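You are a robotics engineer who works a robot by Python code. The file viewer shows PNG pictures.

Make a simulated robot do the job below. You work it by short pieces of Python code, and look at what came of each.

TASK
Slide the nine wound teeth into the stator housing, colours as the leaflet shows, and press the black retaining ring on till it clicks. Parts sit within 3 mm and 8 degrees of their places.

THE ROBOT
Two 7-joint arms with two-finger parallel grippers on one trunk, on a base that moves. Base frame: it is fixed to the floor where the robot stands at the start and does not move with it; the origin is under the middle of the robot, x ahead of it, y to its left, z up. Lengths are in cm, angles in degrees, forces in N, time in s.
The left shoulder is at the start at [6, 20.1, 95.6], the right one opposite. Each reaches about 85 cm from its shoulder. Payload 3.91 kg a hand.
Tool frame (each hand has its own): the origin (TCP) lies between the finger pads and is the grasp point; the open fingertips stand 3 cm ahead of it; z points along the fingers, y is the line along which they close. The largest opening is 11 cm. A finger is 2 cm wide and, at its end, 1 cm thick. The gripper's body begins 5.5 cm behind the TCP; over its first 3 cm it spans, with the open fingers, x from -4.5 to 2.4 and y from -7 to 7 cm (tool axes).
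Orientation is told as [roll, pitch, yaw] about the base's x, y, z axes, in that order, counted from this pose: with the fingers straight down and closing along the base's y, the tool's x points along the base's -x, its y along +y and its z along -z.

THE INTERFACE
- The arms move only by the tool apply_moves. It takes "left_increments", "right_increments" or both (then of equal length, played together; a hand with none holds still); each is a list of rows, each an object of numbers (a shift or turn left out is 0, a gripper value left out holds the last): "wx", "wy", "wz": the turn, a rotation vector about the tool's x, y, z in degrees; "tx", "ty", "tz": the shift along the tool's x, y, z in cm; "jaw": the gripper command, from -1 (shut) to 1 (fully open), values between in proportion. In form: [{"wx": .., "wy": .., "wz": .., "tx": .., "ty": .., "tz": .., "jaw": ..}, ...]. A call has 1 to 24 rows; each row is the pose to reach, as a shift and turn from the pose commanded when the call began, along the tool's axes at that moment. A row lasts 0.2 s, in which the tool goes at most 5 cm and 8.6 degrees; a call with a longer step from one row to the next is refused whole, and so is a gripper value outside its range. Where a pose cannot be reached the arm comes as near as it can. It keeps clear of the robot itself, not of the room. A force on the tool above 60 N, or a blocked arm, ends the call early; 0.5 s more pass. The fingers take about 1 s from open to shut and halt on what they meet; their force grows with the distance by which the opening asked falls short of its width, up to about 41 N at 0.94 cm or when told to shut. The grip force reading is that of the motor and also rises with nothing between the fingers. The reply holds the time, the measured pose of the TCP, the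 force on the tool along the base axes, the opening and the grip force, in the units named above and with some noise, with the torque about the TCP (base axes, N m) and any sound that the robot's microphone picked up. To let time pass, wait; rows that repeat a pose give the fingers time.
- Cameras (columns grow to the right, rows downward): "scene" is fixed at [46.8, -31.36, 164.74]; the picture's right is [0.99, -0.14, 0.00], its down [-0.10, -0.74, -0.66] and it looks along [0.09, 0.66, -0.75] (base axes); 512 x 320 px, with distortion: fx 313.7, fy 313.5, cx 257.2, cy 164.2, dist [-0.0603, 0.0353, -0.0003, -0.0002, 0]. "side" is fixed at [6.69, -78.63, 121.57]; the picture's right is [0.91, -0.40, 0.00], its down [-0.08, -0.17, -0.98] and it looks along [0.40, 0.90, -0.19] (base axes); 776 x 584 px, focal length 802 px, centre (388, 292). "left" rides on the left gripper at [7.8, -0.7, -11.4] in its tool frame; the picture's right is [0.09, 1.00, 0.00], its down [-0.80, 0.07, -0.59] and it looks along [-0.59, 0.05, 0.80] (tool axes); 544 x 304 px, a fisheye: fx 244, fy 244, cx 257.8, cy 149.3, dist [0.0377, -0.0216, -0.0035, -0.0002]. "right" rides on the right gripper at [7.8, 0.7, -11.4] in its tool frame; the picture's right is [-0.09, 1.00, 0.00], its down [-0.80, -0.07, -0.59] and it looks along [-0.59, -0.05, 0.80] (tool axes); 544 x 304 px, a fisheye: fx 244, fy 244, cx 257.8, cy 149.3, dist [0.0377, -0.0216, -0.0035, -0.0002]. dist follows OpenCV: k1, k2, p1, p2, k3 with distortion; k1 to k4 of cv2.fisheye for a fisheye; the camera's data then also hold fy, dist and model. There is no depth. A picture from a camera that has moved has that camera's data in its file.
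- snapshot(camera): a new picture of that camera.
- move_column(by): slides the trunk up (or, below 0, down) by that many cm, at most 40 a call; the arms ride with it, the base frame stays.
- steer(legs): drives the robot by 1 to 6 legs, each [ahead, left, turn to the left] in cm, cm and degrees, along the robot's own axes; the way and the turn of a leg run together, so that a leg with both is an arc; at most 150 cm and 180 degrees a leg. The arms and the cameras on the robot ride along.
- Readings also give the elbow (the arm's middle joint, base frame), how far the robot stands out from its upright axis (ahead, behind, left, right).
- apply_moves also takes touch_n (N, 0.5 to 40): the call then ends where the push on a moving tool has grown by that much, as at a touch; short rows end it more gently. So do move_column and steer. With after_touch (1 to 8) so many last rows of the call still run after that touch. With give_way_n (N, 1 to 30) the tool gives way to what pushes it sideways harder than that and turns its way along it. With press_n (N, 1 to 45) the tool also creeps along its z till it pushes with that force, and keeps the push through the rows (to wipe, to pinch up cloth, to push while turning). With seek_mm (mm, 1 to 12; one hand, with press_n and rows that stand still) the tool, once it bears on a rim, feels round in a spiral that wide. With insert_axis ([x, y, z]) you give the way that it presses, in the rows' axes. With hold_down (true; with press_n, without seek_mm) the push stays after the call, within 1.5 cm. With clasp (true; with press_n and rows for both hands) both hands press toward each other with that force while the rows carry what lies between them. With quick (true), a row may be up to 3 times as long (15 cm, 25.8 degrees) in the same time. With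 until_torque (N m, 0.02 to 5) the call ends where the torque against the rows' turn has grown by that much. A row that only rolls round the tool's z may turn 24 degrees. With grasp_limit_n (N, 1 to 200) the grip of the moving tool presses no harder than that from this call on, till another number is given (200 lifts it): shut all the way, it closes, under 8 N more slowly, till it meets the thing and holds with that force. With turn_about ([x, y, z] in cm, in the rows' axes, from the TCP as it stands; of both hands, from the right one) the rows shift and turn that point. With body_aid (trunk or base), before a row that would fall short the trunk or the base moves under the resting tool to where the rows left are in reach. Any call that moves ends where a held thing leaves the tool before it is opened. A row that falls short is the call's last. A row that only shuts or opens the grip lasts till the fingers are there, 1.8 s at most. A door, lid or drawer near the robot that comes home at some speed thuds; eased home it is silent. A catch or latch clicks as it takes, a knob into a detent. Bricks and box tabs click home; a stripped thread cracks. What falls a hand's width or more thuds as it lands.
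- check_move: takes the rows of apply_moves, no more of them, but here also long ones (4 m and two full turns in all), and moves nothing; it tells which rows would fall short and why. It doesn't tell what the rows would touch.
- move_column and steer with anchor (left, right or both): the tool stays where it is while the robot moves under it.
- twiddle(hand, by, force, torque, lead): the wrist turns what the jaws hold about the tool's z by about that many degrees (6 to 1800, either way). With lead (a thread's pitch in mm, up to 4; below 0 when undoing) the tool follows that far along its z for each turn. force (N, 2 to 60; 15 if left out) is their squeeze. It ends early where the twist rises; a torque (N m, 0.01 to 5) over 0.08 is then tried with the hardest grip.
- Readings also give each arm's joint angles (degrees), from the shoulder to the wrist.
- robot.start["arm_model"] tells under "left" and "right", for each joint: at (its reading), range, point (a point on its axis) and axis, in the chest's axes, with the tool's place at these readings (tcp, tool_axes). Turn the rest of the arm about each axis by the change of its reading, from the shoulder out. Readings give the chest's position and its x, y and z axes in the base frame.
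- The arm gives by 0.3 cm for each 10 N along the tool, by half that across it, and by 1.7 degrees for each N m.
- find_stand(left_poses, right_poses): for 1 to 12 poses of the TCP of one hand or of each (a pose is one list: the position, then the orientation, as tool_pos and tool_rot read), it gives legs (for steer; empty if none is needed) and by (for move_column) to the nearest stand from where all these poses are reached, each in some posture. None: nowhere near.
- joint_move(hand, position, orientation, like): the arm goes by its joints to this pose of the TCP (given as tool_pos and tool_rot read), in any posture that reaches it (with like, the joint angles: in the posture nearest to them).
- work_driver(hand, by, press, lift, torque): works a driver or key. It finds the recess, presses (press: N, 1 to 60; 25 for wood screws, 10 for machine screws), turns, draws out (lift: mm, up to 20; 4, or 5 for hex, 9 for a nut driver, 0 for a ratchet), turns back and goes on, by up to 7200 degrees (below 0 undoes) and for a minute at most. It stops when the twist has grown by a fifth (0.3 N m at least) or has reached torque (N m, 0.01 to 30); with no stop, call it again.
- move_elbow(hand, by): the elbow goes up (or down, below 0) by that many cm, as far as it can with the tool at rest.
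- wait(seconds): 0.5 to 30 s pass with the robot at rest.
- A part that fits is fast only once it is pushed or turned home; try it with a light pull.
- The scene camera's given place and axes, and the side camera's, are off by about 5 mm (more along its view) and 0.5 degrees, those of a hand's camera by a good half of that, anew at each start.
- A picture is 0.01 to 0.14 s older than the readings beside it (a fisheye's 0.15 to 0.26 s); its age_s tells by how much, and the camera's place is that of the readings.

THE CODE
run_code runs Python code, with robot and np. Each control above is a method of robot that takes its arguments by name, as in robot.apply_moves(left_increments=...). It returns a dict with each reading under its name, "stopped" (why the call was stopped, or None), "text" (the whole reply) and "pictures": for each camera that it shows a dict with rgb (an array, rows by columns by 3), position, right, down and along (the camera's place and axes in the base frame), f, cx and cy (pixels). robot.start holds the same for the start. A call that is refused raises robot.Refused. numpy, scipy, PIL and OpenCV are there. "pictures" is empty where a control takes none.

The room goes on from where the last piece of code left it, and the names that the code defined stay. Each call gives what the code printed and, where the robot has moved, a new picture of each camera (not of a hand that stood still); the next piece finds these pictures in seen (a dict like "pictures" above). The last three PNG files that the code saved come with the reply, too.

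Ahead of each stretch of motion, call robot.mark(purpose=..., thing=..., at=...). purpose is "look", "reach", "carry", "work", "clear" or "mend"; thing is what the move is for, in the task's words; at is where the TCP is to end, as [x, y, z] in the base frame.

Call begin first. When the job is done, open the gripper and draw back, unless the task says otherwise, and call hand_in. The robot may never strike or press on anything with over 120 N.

Request:
begin()

```text
The code runs in /workdir/runs/start0.
time: 0.0
left_tool_pos: [34.22, 46.39, 103.44]
left_tool_rot: [0.0, 0.1, 0.0]
left_wrist_force: [-0.5, -0.4, -0.3]
left_wrist_torque: [0.01, -0.01, -0.03]
left_opening: 10.99
left_grip_force: 0.1
left_joint angles: [28.3, 1.2, 0.5, 85.4, -17.8, 84.0, -27.5]
left_elbow: [6.59, 32.1, 127.2]
right_tool_pos: [39.41, -21.02, 109.47]
right_tool_rot: [0.0, 0.0, 0.0]
right_wrist_force: [0.3, 0.0, 0.0]
right_wrist_torque: [-0.01, -0.01, 0.01]
right_opening: 10.99
right_grip_force: 0.1
right_joint angles: [-6.7, 6.6, 13.1, 85.4, -20.4, 94.9, 19.3]
right_elbow: [9.56, -31.24, 127.41]
trunk travel left (down, up): [-40.0, 19.0]
robot x, y, heading: [-0.12, -0.06, -0.3]
stands out: [44.1, 28.7, 53.4, 38.4]
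chest position: [0.23, 0.04, 95.5]
chest axes: [[1.0, 0.0, -0.0012], [0.0, 1.0, -0.0004], [0.0012, 0.0004, 1.0]]
at 0 s; pictures: scene, right, left, side
```

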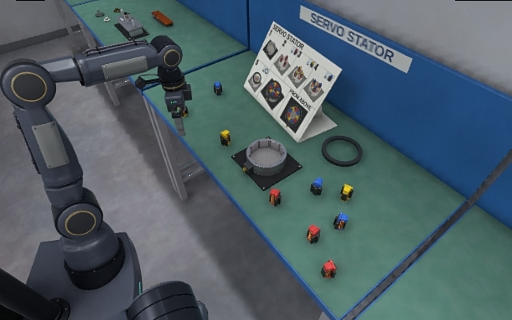

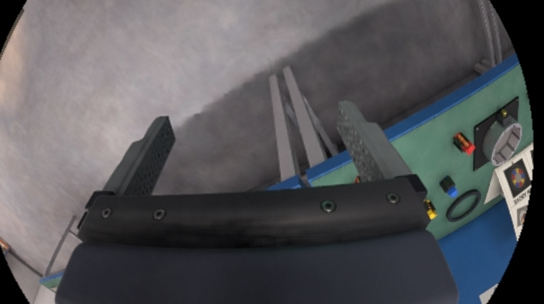

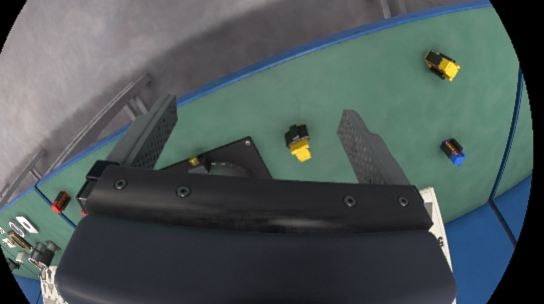

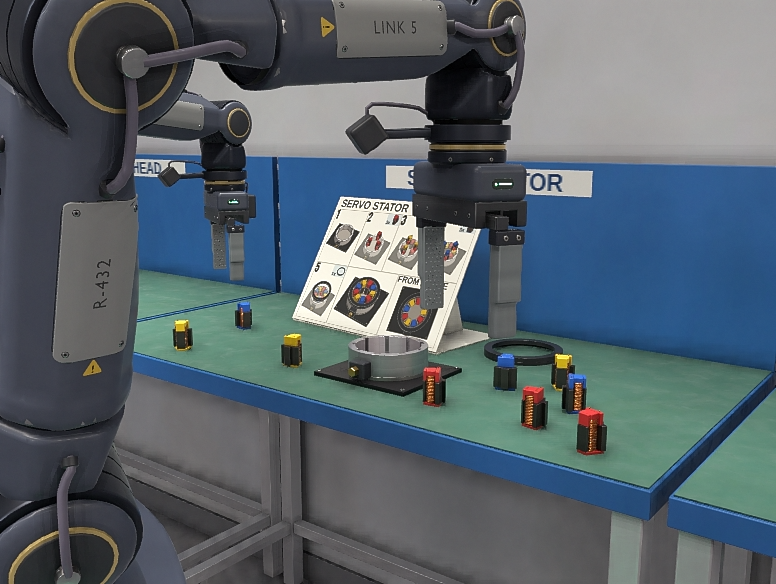

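```python
import cv2, os, json
from PIL import Image
print(robot.start.keys())
P=robot.start['pictures']
for k,v in P.items():
    print(k,{a:(b if a!='rgb' else b.shape) for a,b in v.items()})
def crop(pic,x0,y0,x1,y1,s,name):
    im=Image.fromarray(pic['rgb'] if isinstance(pic,dict) else pic).crop((x0,y0,x1,y1)).resize((int((x1-x0)*s),int((y1-y0)*s)),Image.BICUBIC)
    im.save(name)
crop(P['side'],280,180,490,350,6,'a.png')
crop(P['scene'],200,10,380,200,6,'b.png')
crop(P['side'],290,310,630,470,4,'c.png')
print(robot.start['arm_model'])
print(os.getcwd(),os.listdir('.'))
```

```text
dict_keys(['stopped', 'text', 'time', 'left_tool_pos', 'left_tool_rot', 'left_wrist_force', 'left_wrist_torque', 'left_opening', 'left_grip_force', 'left_joint angles', 'left_elbow', 'right_tool_pos', 'right_tool_rot', 'right_wrist_force', 'right_wrist_torque', 'right_opening', 'right_grip_force', 'right_joint angles', 'right_elbow', 'trunk travel left (down, up)', 'robot x, y, heading', 'stands out', 'chest position', 'chest axes', 'pictures', 'arm_model'])
scene {'position': array([ 46.8 , -31.36, 164.74]), 'right': array([ 0.9904, -0.1385,  0.    ]), 'down': array([-0.1036, -0.7408, -0.6637]), 'along': array([ 0.0919,  0.6573, -0.748 ]), 'f': 313.7, 'cx': 257.2, 'cy': 164.2, 'fy': 313.5, 'dist': array([-0.0603,  0.0353, -0.0003, -0.0002,  0.    ]), 'model': 'radial', 'age_s': 0.032, 'rgb': (320, 512, 3)}
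right {'position': array([ 31.6 , -20.19, 120.84]), 'right': array([ 8.890e-02,  9.961e-01, -8.000e-04]), 'down': array([ 0.8014, -0.071 ,  0.5939]), 'along': array([ 0.5914, -0.0534, -0.8045]), 'f': 244.0, 'cx': 257.8, 'cy': 149.3, 'fy': 244.0, 'dist': array([ 0.0377, -0.0216, -0.0035, -0.0002]), 'model': 'fisheye', 'age_s': 0.201, 'rgb': (304, 544, 3)}
left {'position': array([ 26.43,  45.73, 114.65]), 'right': array([-8.840e-02,  9.961e-01,  9.000e-04]), 'down': array([0.802 , 0.0707, 0.5932]), 'along': array([ 0.5908,  0.0531, -0.8051]), 'f': 244.0, 'cx': 257.8, 'cy': 149.3, 'fy': 244.0, 'dist': array([ 0.0377, -0.0216, -0.0035, -0.0002]), 'model': 'fisheye', 'age_s': 0.246, 'rgb': (304, 544, 3)}
side {'position': array([  6.69, -78.63, 121.57]), 'right': array([ 0.9146, -0.4043,  0.    ]), 'down': array([-0.0771, -0.1743, -0.9817]), 'along': array([ 0.3969,  0.8979, -0.1906]), 'f': 802.3, 'cx': 388.0, 'cy': 292.0, 'age_s': 0.042, 'rgb': (584, 776, 3)}
{'left': {'at': [28.34, 1.2, 0.46, 85.37, -17.76, 84.03, -27.49], 'range': [[-129.0, 129.0], [-84.0, 118.0], [-147.0, 147.0], [2.0, 152.0], [-164.0, 164.0], [-115.0, 115.0], [-172.0, 172.0]], 'point': [[5.91, 14.59, -15.08], [5.89, 20.1, 0.04], [6.07, 23.67, 9.53], [6.48, 31.99, 31.67], [15.29, 36.57, 30.65], [34.01, 46.31, 28.47], [34.02, 46.32, 21.47]], 'axis': [[-0.0011, 0.3425, 0.9395], [-0.4744, 0.8269, -0.302], [-0.0173, -0.3518, -0.9359], [-0.4673, 0.8304, -0.3034], [-0.8825, -0.4591, 0.1027], [-0.4615, 0.8871, -0.0001], [-0.0012, -0.0005, 1.0]], 'slides': [False, False, False, False, False, False, False], 'tcp': [34.03, 46.32, 7.97], 'tool_axes': [[-1.0, 0.0001, -0.0012], [0.0001, 1.0, 0.0005], [0.0012, 0.0005, -1.0]]}, 'right': {'at': [-6.69, 6.56, 13.11, 85.45, -20.39, 94.9, 19.3], 'range': [[-129.0, 129.0],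 [-84.0, 118.0], [-147.0, 147.0], [2.0, 152.0], [-164.0, 164.0], [-115.0, 115.0], [-172.0, 172.0]], 'point': [[5.91, -14.66, -15.1], [5.89, -20.18, 0.02], [7.03, -23.51, 9.53], [9.69, -31.29, 31.72], [19.08, -28.01, 32.59], [39.03, -21.04, 34.43], [39.04, -21.03, 27.43]], 'axis': [[0.0011, 0.3433, -0.9392], [-0.117, 0.9328, 0.3408], [0.1124, -0.3285, 0.9378], [-0.3378, 0.8749, 0.347], [0.9405, 0.3285, 0.087], [-0.3298, 0.9441, -0.0001], [0.0015, 0.0004, -1.0]], 'slides': [False, False, False, False, False, False, False], 'tcp': [39.06, -21.03, 13.93], 'tool_axes': [[-1.0, 0.0008, -0.0015], [0.0008, 1.0, 0.0004], [0.0015, 0.0004, -1.0]]}}
/workdir/runs/start0 ['now.json', '.link', '.new', 'a.png', '.mark', 'c.png', '.shown', 'printed.txt', 'pics', 'b.png']
at 0 s; pictures: a.png, b.png, c.png
```

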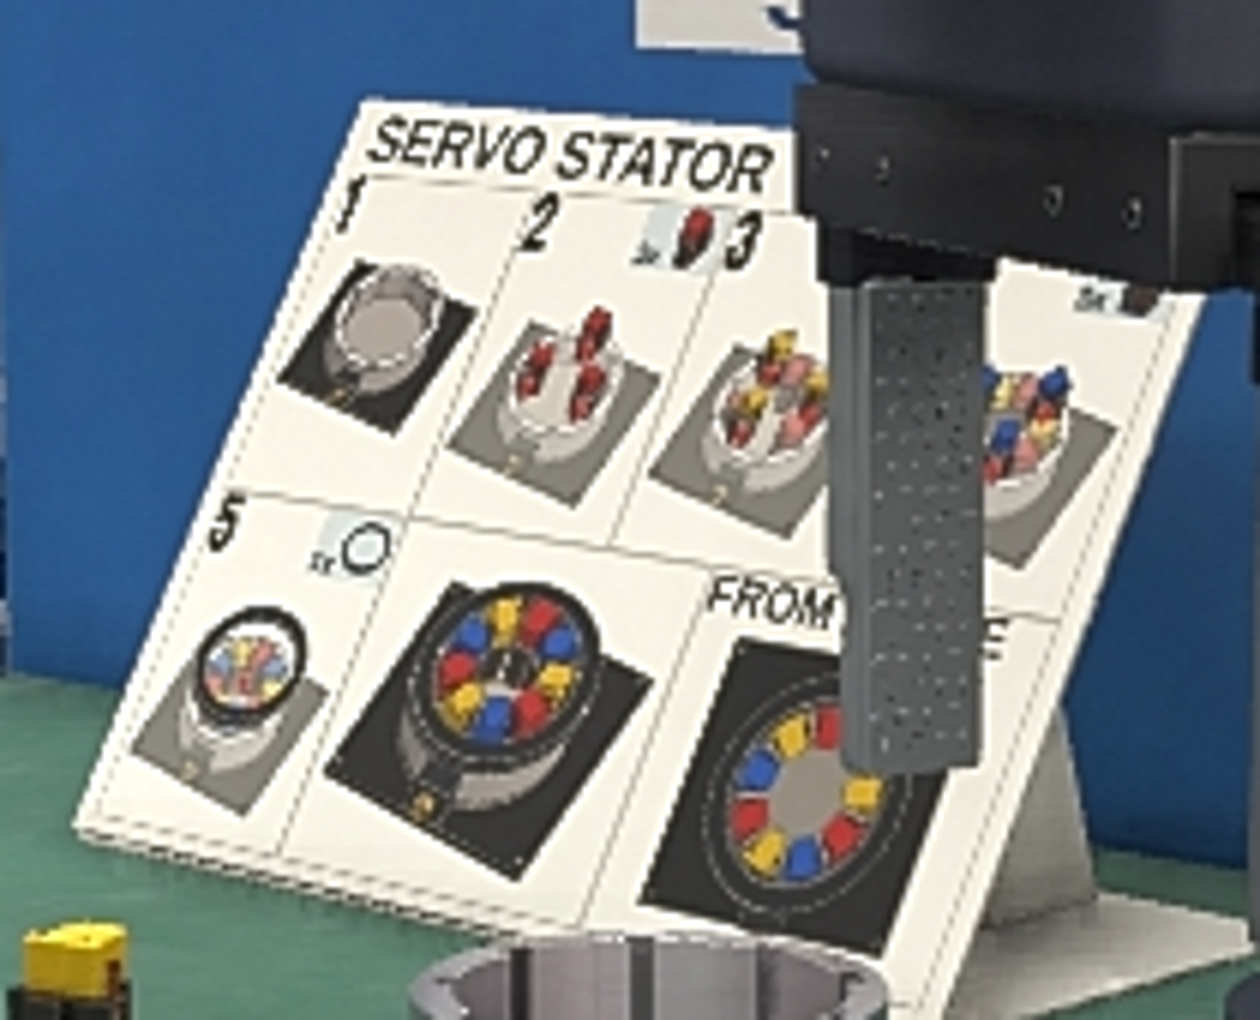

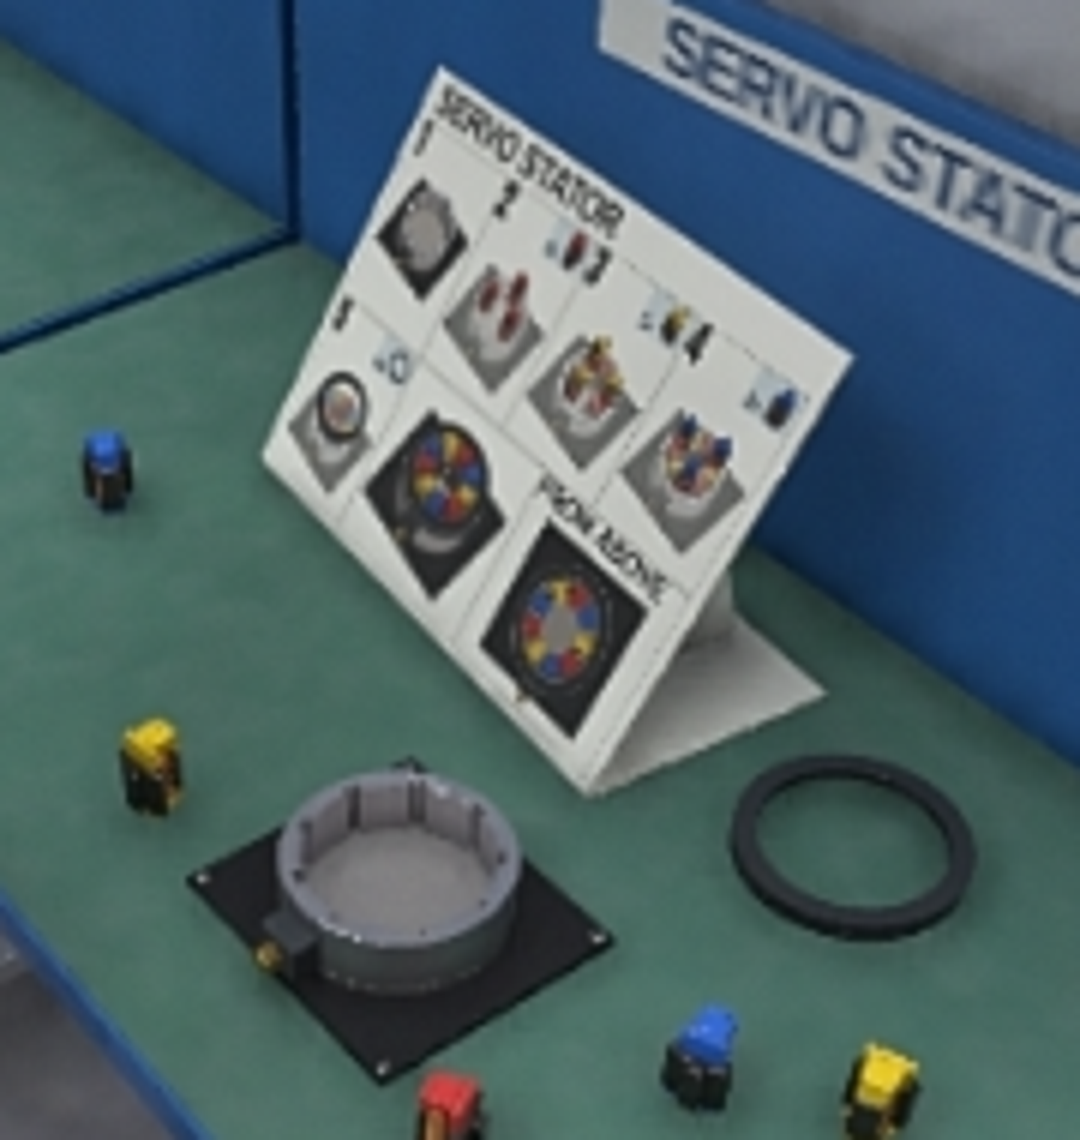

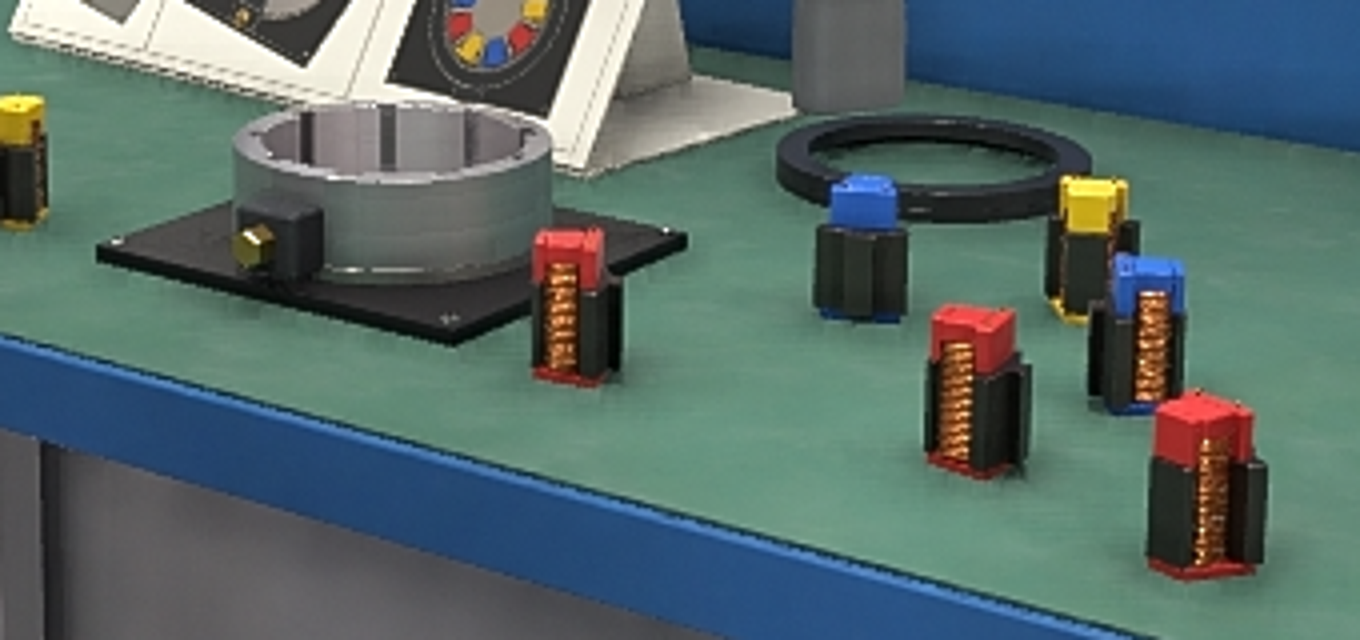

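```python
from scipy.spatial.transform import Rotation as Rot
from scipy.optimize import least_squares
np.set_printoptions(precision=2,suppress=True,linewidth=150)
def camR(p): 
    M=np.array([p['right'],p['down'],p['along']],float)
    u,s,vt=np.linalg.svd(M); return u@vt
def proj(p,X):
    X=np.atleast_2d(np.array(X,float)); c=(X-p['position'])@camR(p).T
    x=c[:,0]/c[:,2]; y=c[:,1]/c[:,2]
    fx=p['f']; fy=p.get('fy',fx); m=p.get('model')
    if m=='fisheye':
        r=np.hypot(c[:,0],c[:,1]); th=np.arctan2(r,c[:,2]); k=p['dist']
        td=th*(1+k[0]*th**2+k[1]*th**4+k[2]*th**6+k[3]*th**8)
        x=c[:,0]/np.maximum(r,1e-9)*td; y=c[:,1]/np.maximum(r,1e-9)*td
    elif m=='radial':
        k1,k2,p1,p2,k3=p['dist']; r2=x*x+y*y; g=1+k1*r2+k2*r2*r2+k3*r2**3
        x,y=x*g+2*p1*x*y+p2*(r2+2*x*x), y*g+p1*(r2+2*y*y)+2*p2*x*y
    return np.c_[fx*x+p['cx'],fy*y+p['cy']]
def ray(p,uv):
    uv=np.atleast_2d(np.array(uv,float)); fx=p['f']; fy=p.get('fy',fx); m=p.get('model')
    x=(uv[:,0]-p['cx'])/fx; y=(uv[:,1]-p['cy'])/fy
    if m=='fisheye':
        td=np.hypot(x,y); th=td.copy(); k=p['dist']
        for i in range(20):
            th=td/(1+k[0]*th**2+k[1]*th**4+k[2]*th**6+k[3]*th**8)
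        d=np.c_[np.sin(th)*x/np.maximum(td,1e-9),np.sin(th)*y/np.maximum(td,1e-9),np.cos(th)]
    else:
        if m=='radial':
            K=np.array([[fx,0,p['cx']],[0,fy,p['cy']],[0,0,1]])
            q=cv2.undistortPoints(uv.reshape(-1,1,2),K,np.array(p['dist'])).reshape(-1,2); x,y=q[:,0],q[:,1]
        d=np.c_[x,y,np.ones_like(x)]
    d=d@camR(p); return d/np.linalg.norm(d,axis=1)[:,None]
def onz(p,uv,z):
    d=ray(p,uv); t=(z-p['position'][2])/d[:,2]; return p['position']+d*t[:,None]
def tri(obs):
    A=np.zeros((3,3)); b=np.zeros(3)
    for p,uv in obs:
        d=ray(p,uv)[0]; M=np.eye(3)-np.outer(d,d); A+=M; b+=M@p['position']
    X=np.linalg.solve(A,b)
    return X,[ (proj(p,X)[0]-uv) for p,uv in obs]
def snap(cam,n=6):
    ps=[robot.snapshot(camera=cam)['pictures'][cam] for i in range(n)]
    q=dict(ps[-1]); q['rgb']=np.clip(np.mean([p['rgb'].astype(float) for p in ps],0)+.5,0,255).astype(np.uint8)
    for k in ['position','right','down','along']: q[k]=np.mean([p[k] for p in ps],0)
    return q
def view(pic,x0,y0,x1,y1,s,name,pts=None,lines=None,gamma=1.0,grid=10):
    rgb=pic['rgb'] if isinstance(pic,dict) else pic
    M=np.array([[s,0,-(x0)*s],[0,s,-(y0)*s]],float)
    im=cv2.warpAffine(rgb,M,(int((x1-x0)*s),int((y1-y0)*s)),flags=cv2.INTER_CUBIC)
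    if gamma!=1: im=(255*(im/255.)**gamma).astype(np.uint8)
    im=np.ascontiguousarray(im)
    if grid:
        for x in range(int(np.ceil(x0/grid)*grid),int(x1),grid):
            cv2.line(im,(int((x-x0)*s),0),(int((x-x0)*s),8),(255,255,255),1); cv2.putText(im,str(x),(int((x-x0)*s)-10,20),0,0.38,(255,255,255),1)
        for y in range(int(np.ceil(y0/grid)*grid),int(y1),grid):
            cv2.line(im,(0,int((y-y0)*s)),(8,int((y-y0)*s)),(255,255,255),1); cv2.putText(im,str(y),(10,int((y-y0)*s)+4),0,0.38,(255,255,255),1)
    if pts is not None:
        for u,v in pts: cv2.circle(im,(int(round((u-x0)*s)),int(round((v-y0)*s))),2,(0,255,255),-1)
    if lines is not None:
        for L in lines:
            L=np.array(L); cv2.polylines(im,[np.round((L-[x0,y0])*s*16).astype(np.int32)],False,(0,255,0),1,cv2.LINE_AA,4)
    if name: Image.fromarray(im).save(name)
    return im
S0={c:snap(c,10) for c in ['scene','side','left','right']}
view(S0['scene'],220,120,380,290,7,'a.png',gamma=.8)
view(S0['side'],300,320,480,420,7,'b.png',gamma=.8)
view(S0['left'],270,30,490,180,6,'c.png',gamma=.8)
```

```text
at 0 s; pictures: a.png, b.png, c.png
```

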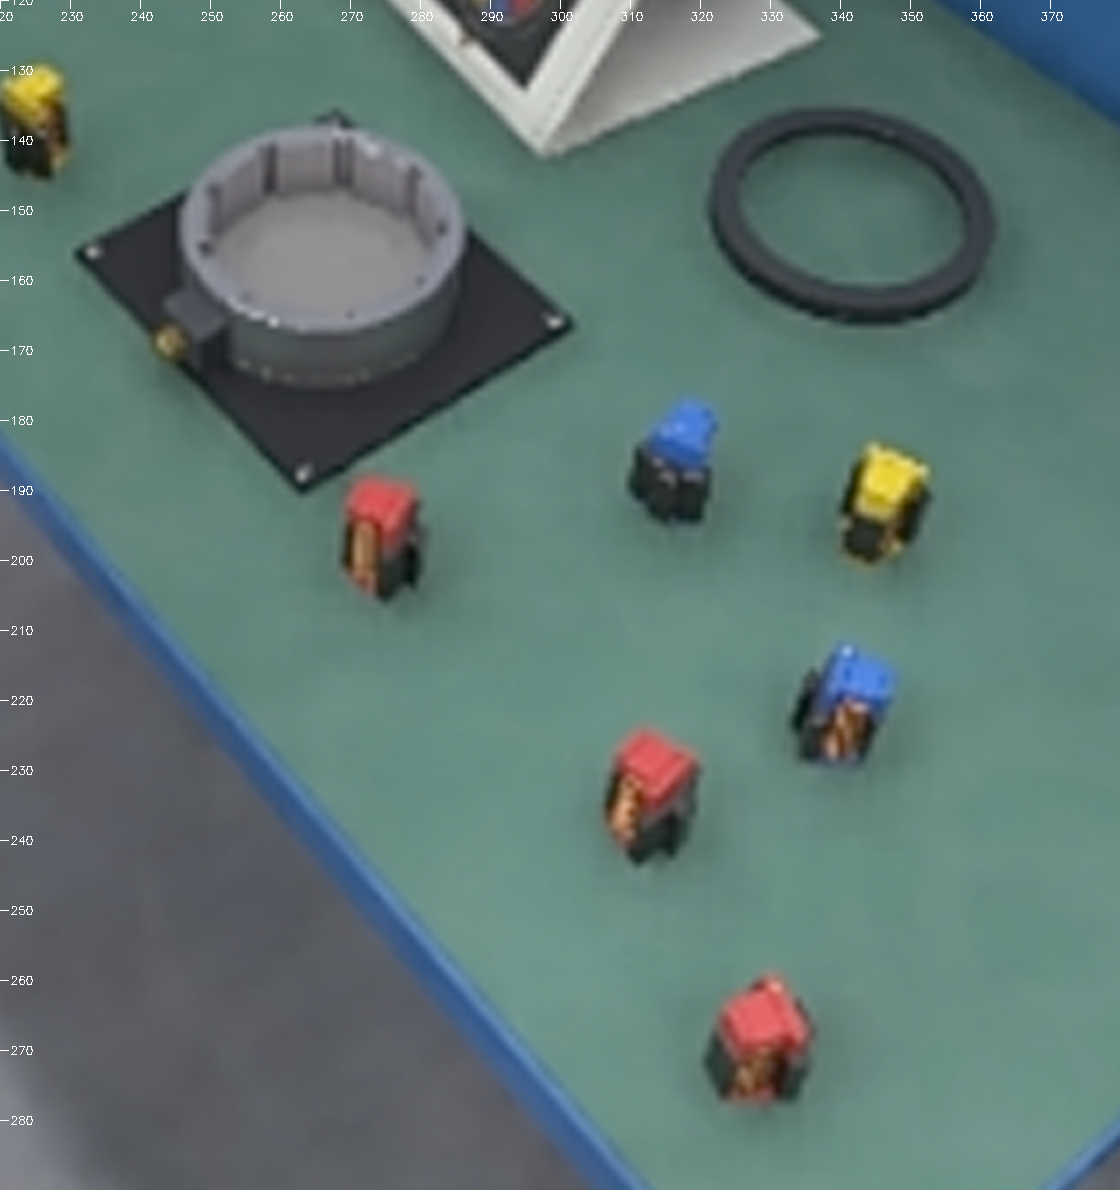

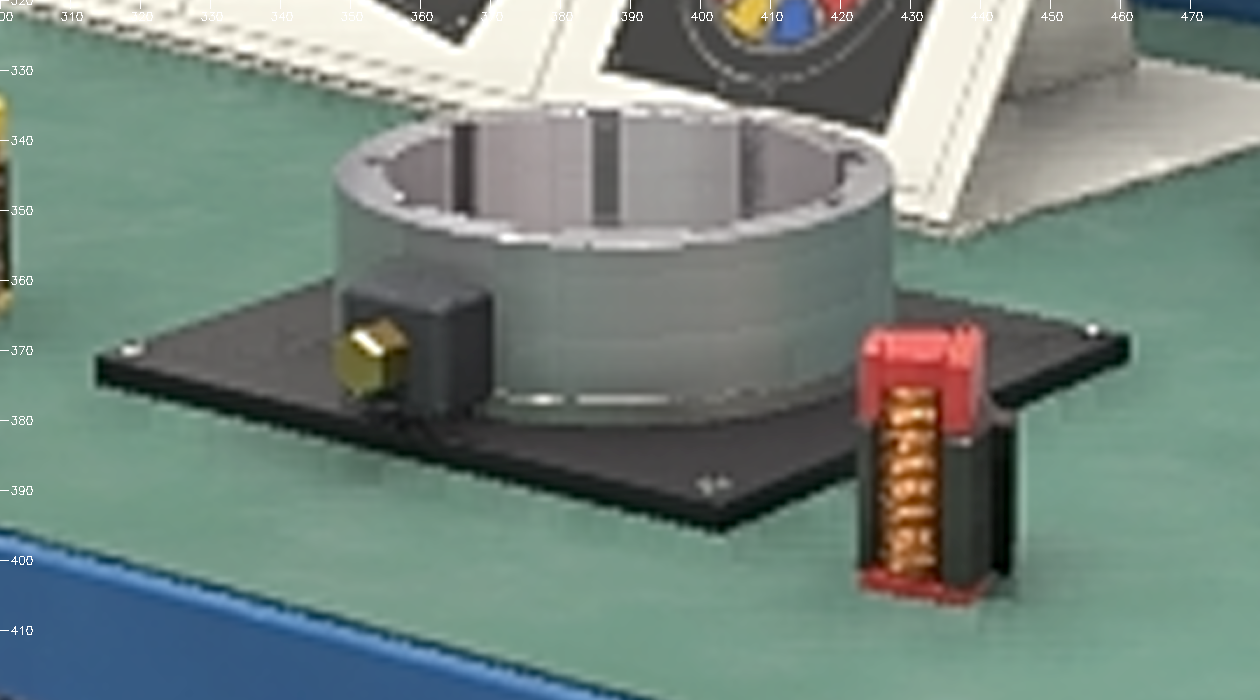

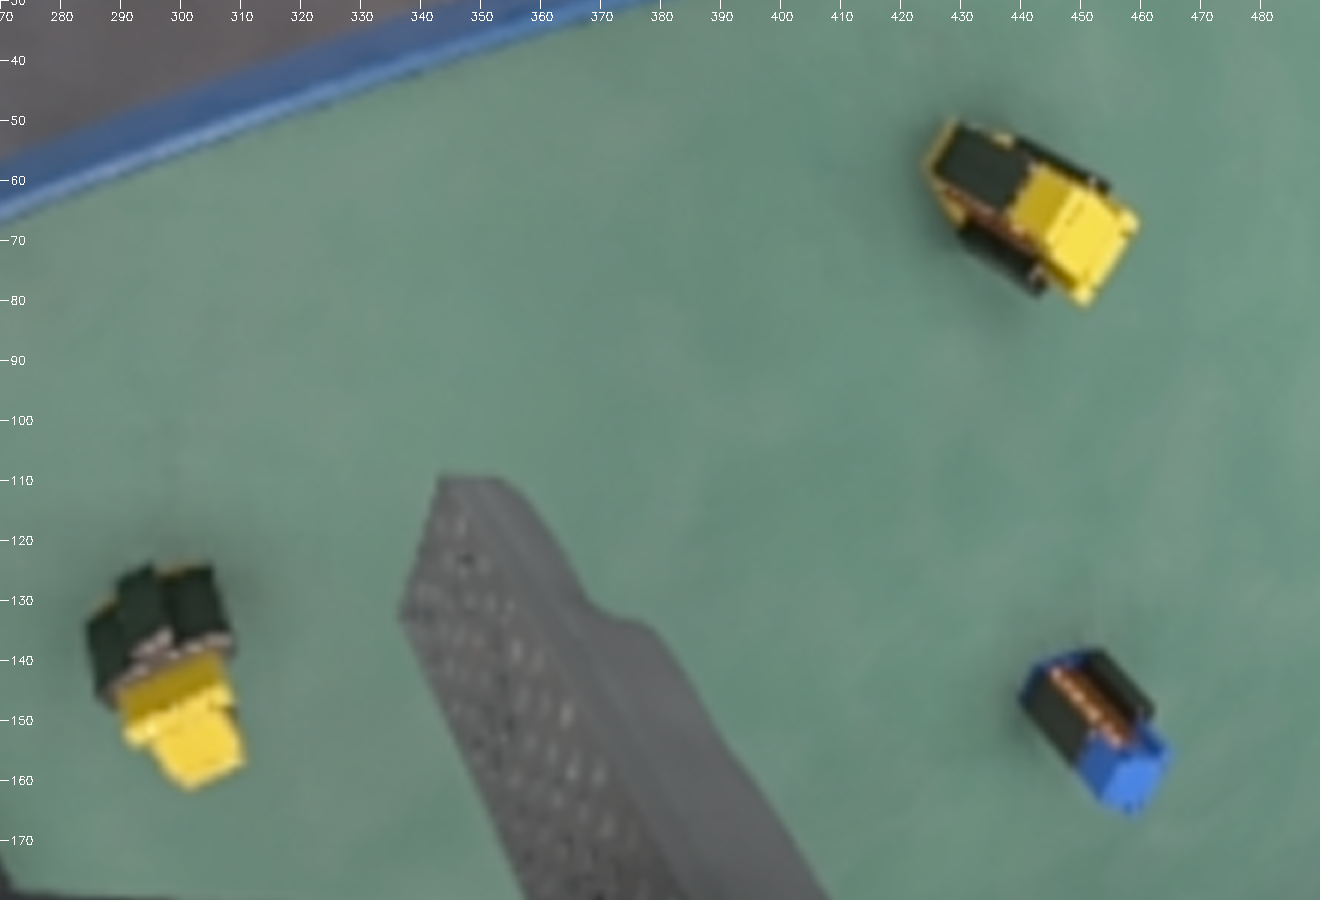

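```python
sc,sd,l0,r0=S0['scene'],S0['side'],S0['left'],S0['right']
pts={'screwL':((233.4,155.8),(318.7,369.7)),'screwN':((263.3,187.5),(402,389.2)),'screwR':((299,165.8),(456,367.2)),
'gland':((244,169),(352,371.5)),
'red1':((274.5,191),(432,368)),'blue1':((318,180.5),(506,356)),'yel1':((347.5,187),(563,356.5)),'blue2':((343,216),(577,376.5)),'red2':((313.7,228.5),(533,388.5)),'red3':((329.5,264.5),(591,411.5)),
'yel2':((225,132.5),(292,336)),'blue3':((217.5,84),(243,303)),'ring':((341.5,150),(523,346)),'house':((266,152.5),(387.7,345))}
for k,(a,b) in pts.items():
    X,e=tri([(sc,a),(sd,b)]); print(k,X,e)
print(tri([(sd,(182,322)),(l0,(451,71))]))
print(tri([(sd,(292,336)),(l0,(301.5,153))]))
print(tri([(sc,(225,132.5)),(l0,(301.5,153))]))
print(tri([(sd,(243,303)),(l0,(458,159))]))
view(sd,150,290,320,380,7,'a.png',gamma=.8)
view(sd,470,325,620,465,8,'b.png',gamma=.8)
view(r0,400,80,544,240,7,'c.png',gamma=.8)
```

```text
screwL [48.95 45.94 82.7 ] [array([-0.12, -0.06]), array([0.26, 0.09])]
screwN [57.36 30.36 82.74] [array([-0.27, -0.13]), array([0.6 , 0.17])]
screwR [71.17 38.12 82.59] [array([-0.23, -0.11]), array([0.49, 0.11])]
gland [51.91 37.92 84.21] [array([-0.17, -0.09]), array([0.39, 0.13])]
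red1 [59.96 25.17 87.26] [array([-0.37, -0.18]), array([0.82, 0.21])]
blue1 [74.46 27.57 86.9 ] [array([-0.3 , -0.14]), array([0.64, 0.12])]
yel1 [82.95 23.85 86.8 ] [array([-0.57, -0.26]), array([1.21, 0.15])]
blue2 [78.14 13.77 86.88] [array([-0.67, -0.32]), array([1.44, 0.16])]
red2 [68.53 10.86 87.13] [array([-0.76, -0.38]), array([1.69, 0.26])]
red3 [69.92 -0.1  87.13] [array([-0.79, -0.42]), array([1.8 , 0.19])]
yel2 [46.83 53.98 86.94] [array([-0.12, -0.06]), array([0.25, 0.1 ])]
blue3 [45.75 85.16 87.02] [array([-0.16, -0.09]), array([0.33, 0.16])]
ring [87.9  42.81 83.42] [array([-0.46, -0.2 ]), array([0.98, 0.16])]
house [60.08 42.13 86.75] [array([-0.16, -0.08]), array([0.34, 0.1 ])]
(array([30.87, 73.66, 86.8 ]), [array([-0.94,  0.04]), array([-0.5 ,  1.03])])
(array([46.78, 53.87, 87.01]), [array([ 0.14, -0.11]), array([ 0.04, -0.21])])
(array([46.86, 53.89, 86.97]), [array([-0.02,  0.04]), array([0.06, 0.1 ])])
(array([45.61, 84.92, 87.11]), [array([-0.04,  0.02]), array([-0.01,  0.04])])
at 0 s; pictures: a.png, b.png, c.png
```

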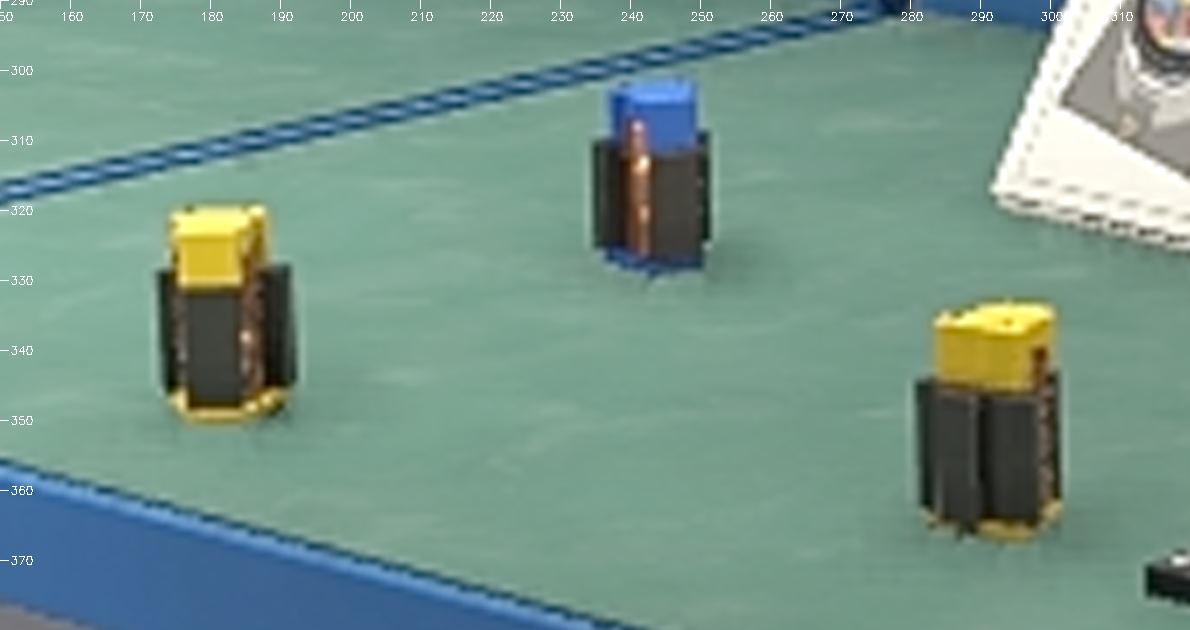

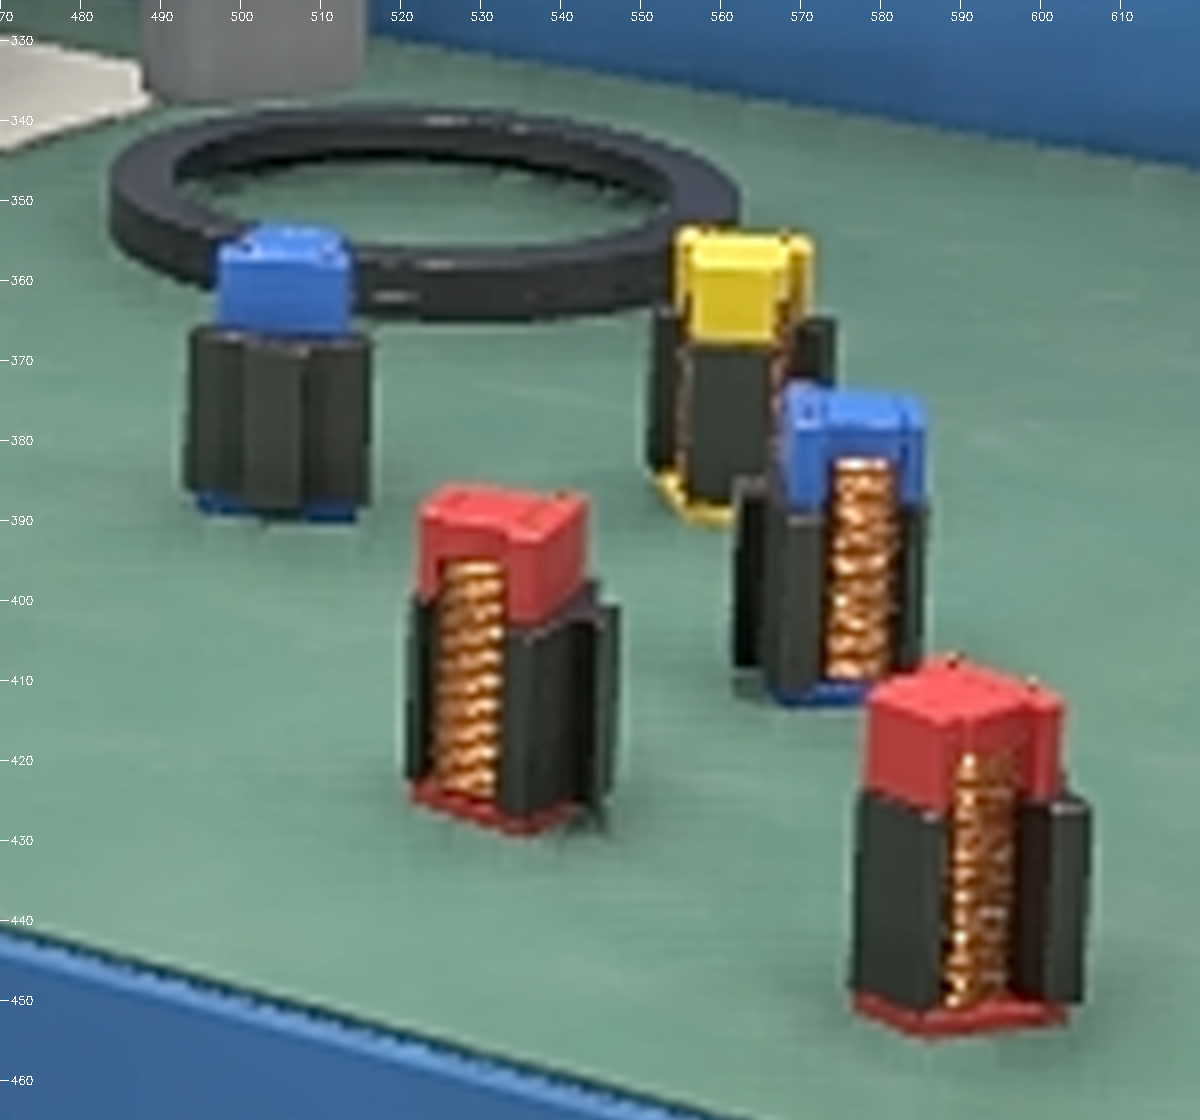

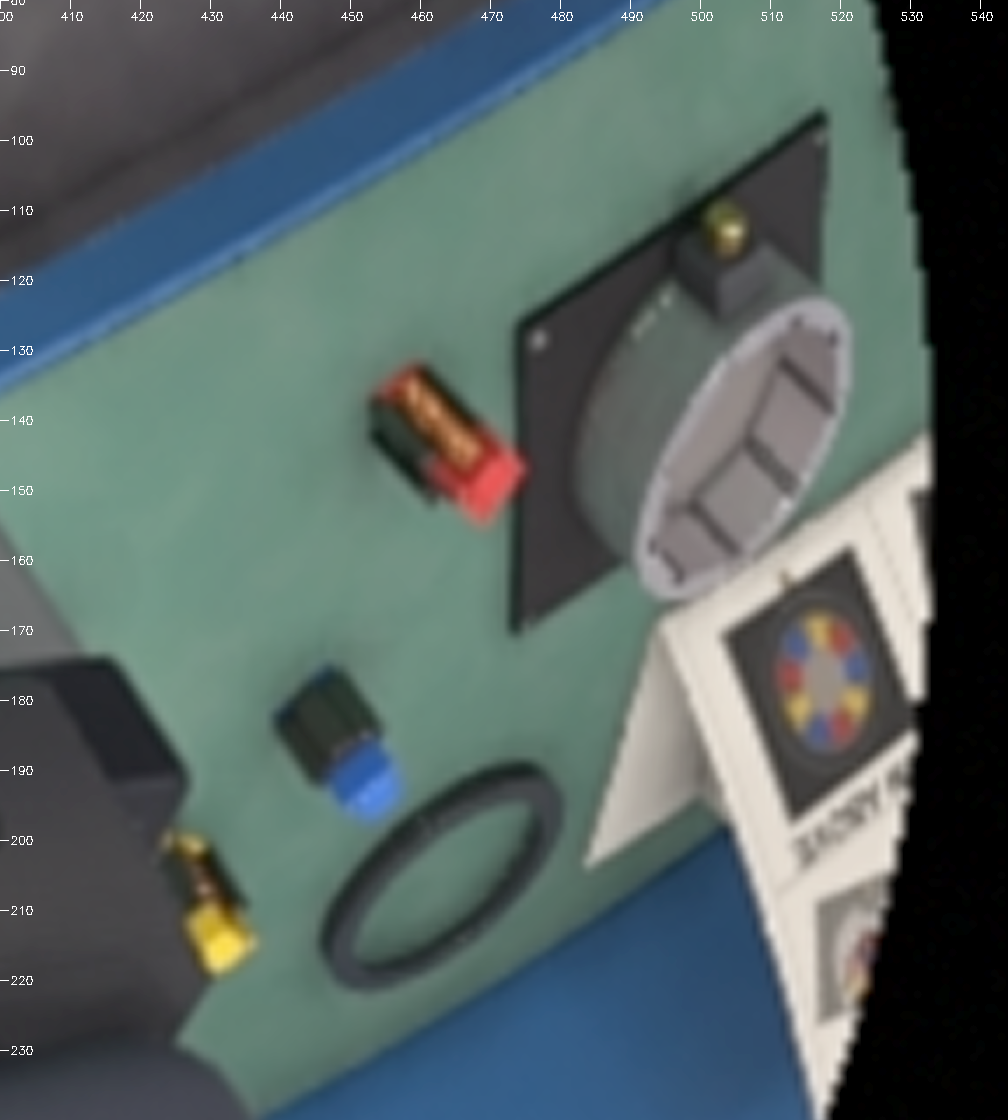

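```python
view(sc,238,15,348,148,9,'a.png',gamma=1)
view(sd,380,270,445,340,14,'b.png',gamma=1)
view(r0,495,150,540,205,16,'c.png',gamma=1)
```

```text
at 0 s; pictures: a.png, b.png, c.png
```

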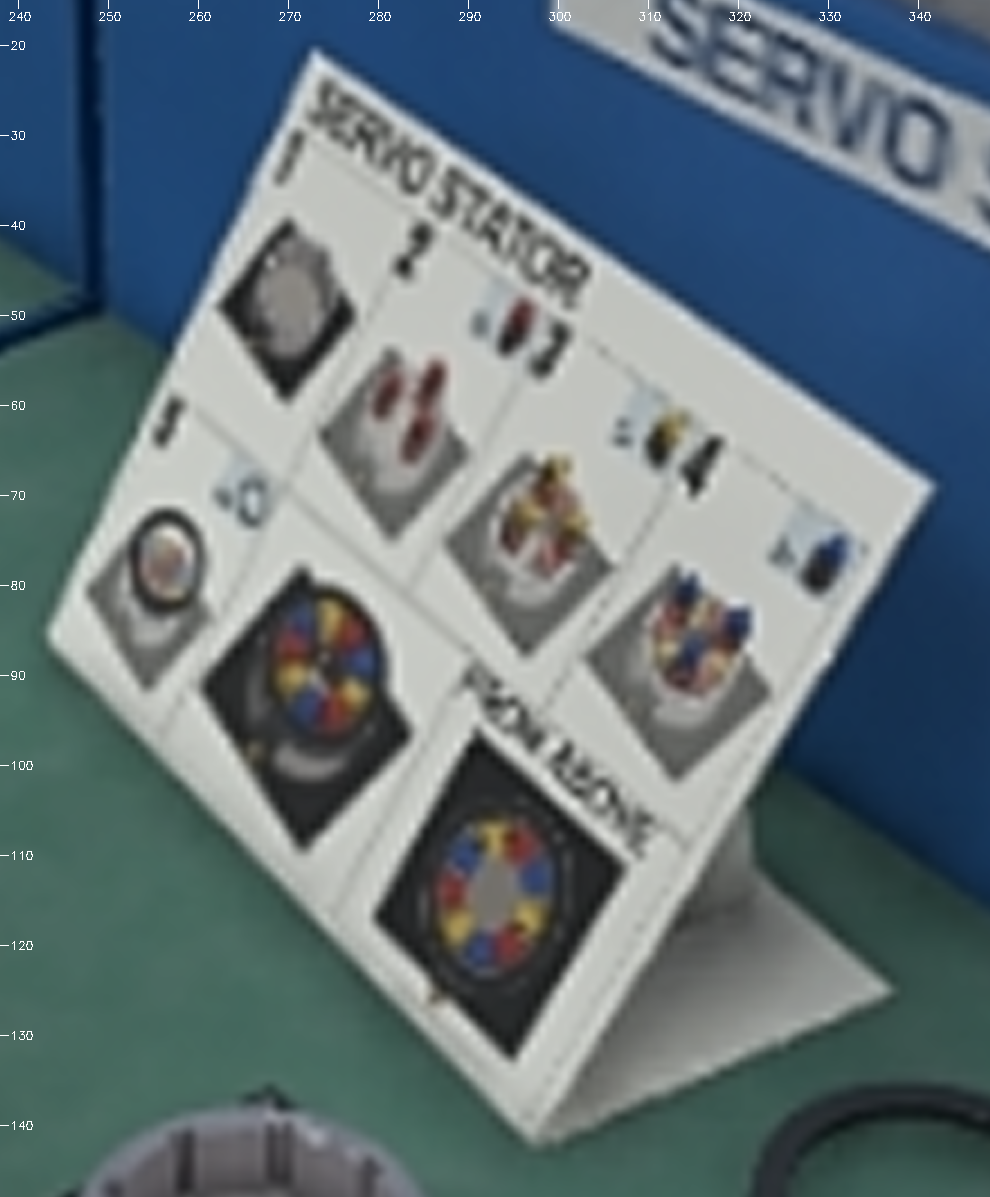

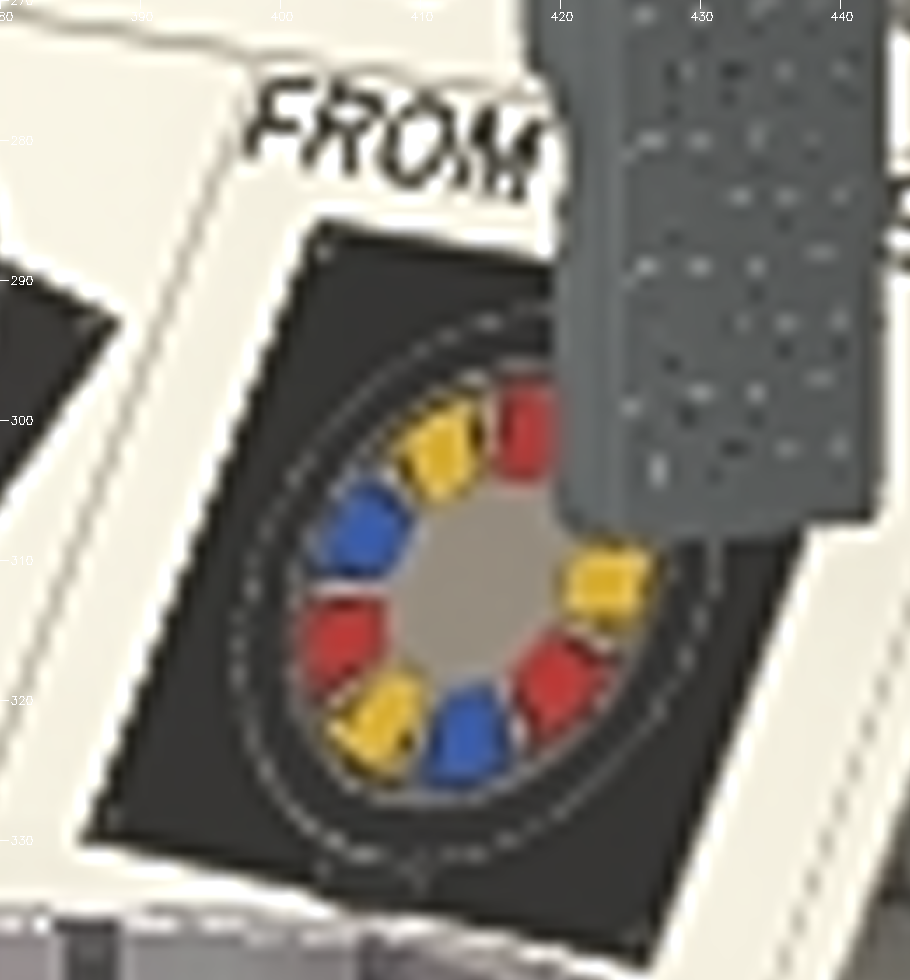

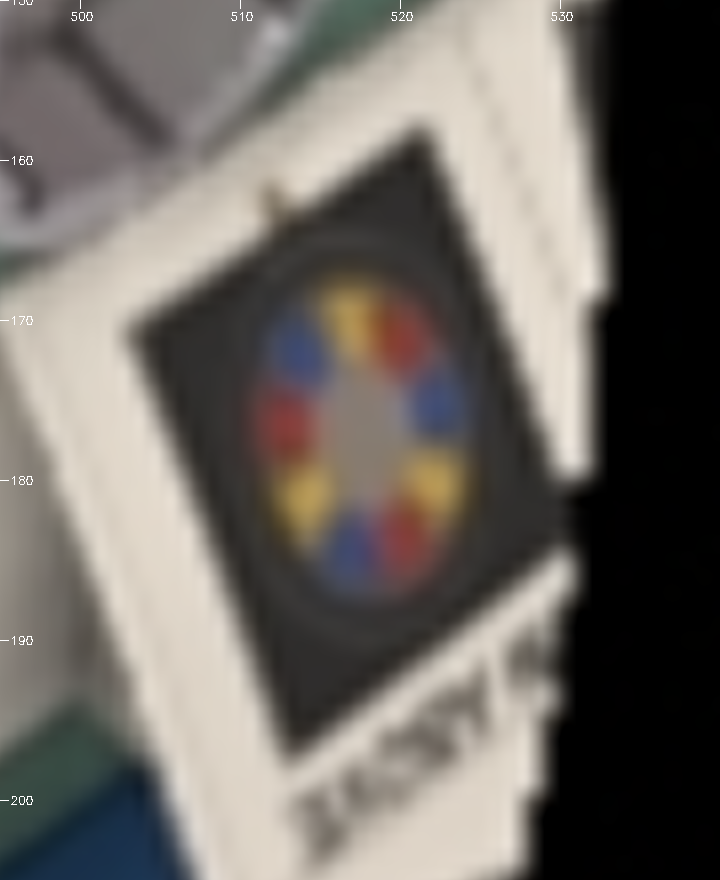

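```python
def rect(pic,q,name=None):
    H=cv2.getPerspectiveTransform(np.float32(q),np.float32([[50,50],[450,50],[450,410],[50,410]]))
    return cv2.warpPerspective(pic['rgb'],H,(500,480),flags=cv2.INTER_CUBIC)
a=rect(sc,[(290.7,95.8),(307.5,112),(295,133),(279.3,116.7)])
b=rect(sd,[(402.5,285.6),(443,292.5),(426.5,339),(385.7,330.2)])
Image.fromarray(np.hstack([a,b])).save('a.png')
def ortho(pic,c,z,half,s,ang=0,gamma=1):
    # top view: up = direction ang, right = ang-90
    n=int(2*half*s); g=(np.arange(n)-n/2)/s
    U=np.array([np.cos(np.radians(ang)),np.sin(np.radians(ang))]); Rr=np.array([U[1],-U[0]])
    xx,yy=np.meshgrid(g,g); XY=np.array(c[:2])+xx[...,None]*Rr-yy[...,None]*U
    X=np.dstack([XY,np.full(xx.shape,z)]).reshape(-1,3); uv=proj(pic,X).reshape(n,n,2).astype(np.float32)
    im=cv2.remap(pic['rgb'],uv[...,0],uv[...,1],cv2.INTER_CUBIC)
    if gamma!=1: im=(255*(im/255.)**gamma).astype(np.uint8)
    return im
Image.fromarray(np.hstack([ortho(sc,(60.08,42.13),86.75,10,30,29),ortho(sd,(60.08,42.13),86.75,10,30,29)])).save('b.png')
Image.fromarray(ortho(sc,(50,35),81.7,70,7,0)).save('c.png')
print(onz(sc,[(335,319),(150,100),(220,183),(310,289),(470,203),(250,50),(511,226)],81.7))
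print(tri([(sc,(272.8,20.3)),(sd,(340.5,196.5))]),tri([(sc,(243.2,86)),(sd,(292,318))]),tri([(sc,(298,142.5)),(sd,(436,354))]),tri([(sc,(337,125)),(sd,(488,337))]))
print(onz(sc,[(342,69)],105))
```

```text
[[ 69.04 -12.11  81.7 ]
 [ 15.81  85.26  81.7 ]
 [ 43.44  34.97  81.7 ]
 [ 64.69  -3.9   81.7 ]
 [123.2   15.29  81.7 ]
 [ 64.42 122.1   81.7 ]
 [130.88   5.55  81.7 ]]
(array([ 71.52,  96.11, 108.09]), [array([0.89, 0.53]), array([-1.67, -0.77])]) (array([57.39, 89.26, 81.96]), [array([0.33, 0.18]), array([-0.71, -0.3 ])]) (array([73.76, 50.61, 81.5 ]), [array([-0.26, -0.12]), array([0.55, 0.14])]) (array([91.35, 59.6 , 80.76]), [array([-2.12, -0.87]), array([4.42, 0.76])])
[[ 90.    61.49 105.  ]]
at 0 s; pictures: a.png, b.png, c.png
```

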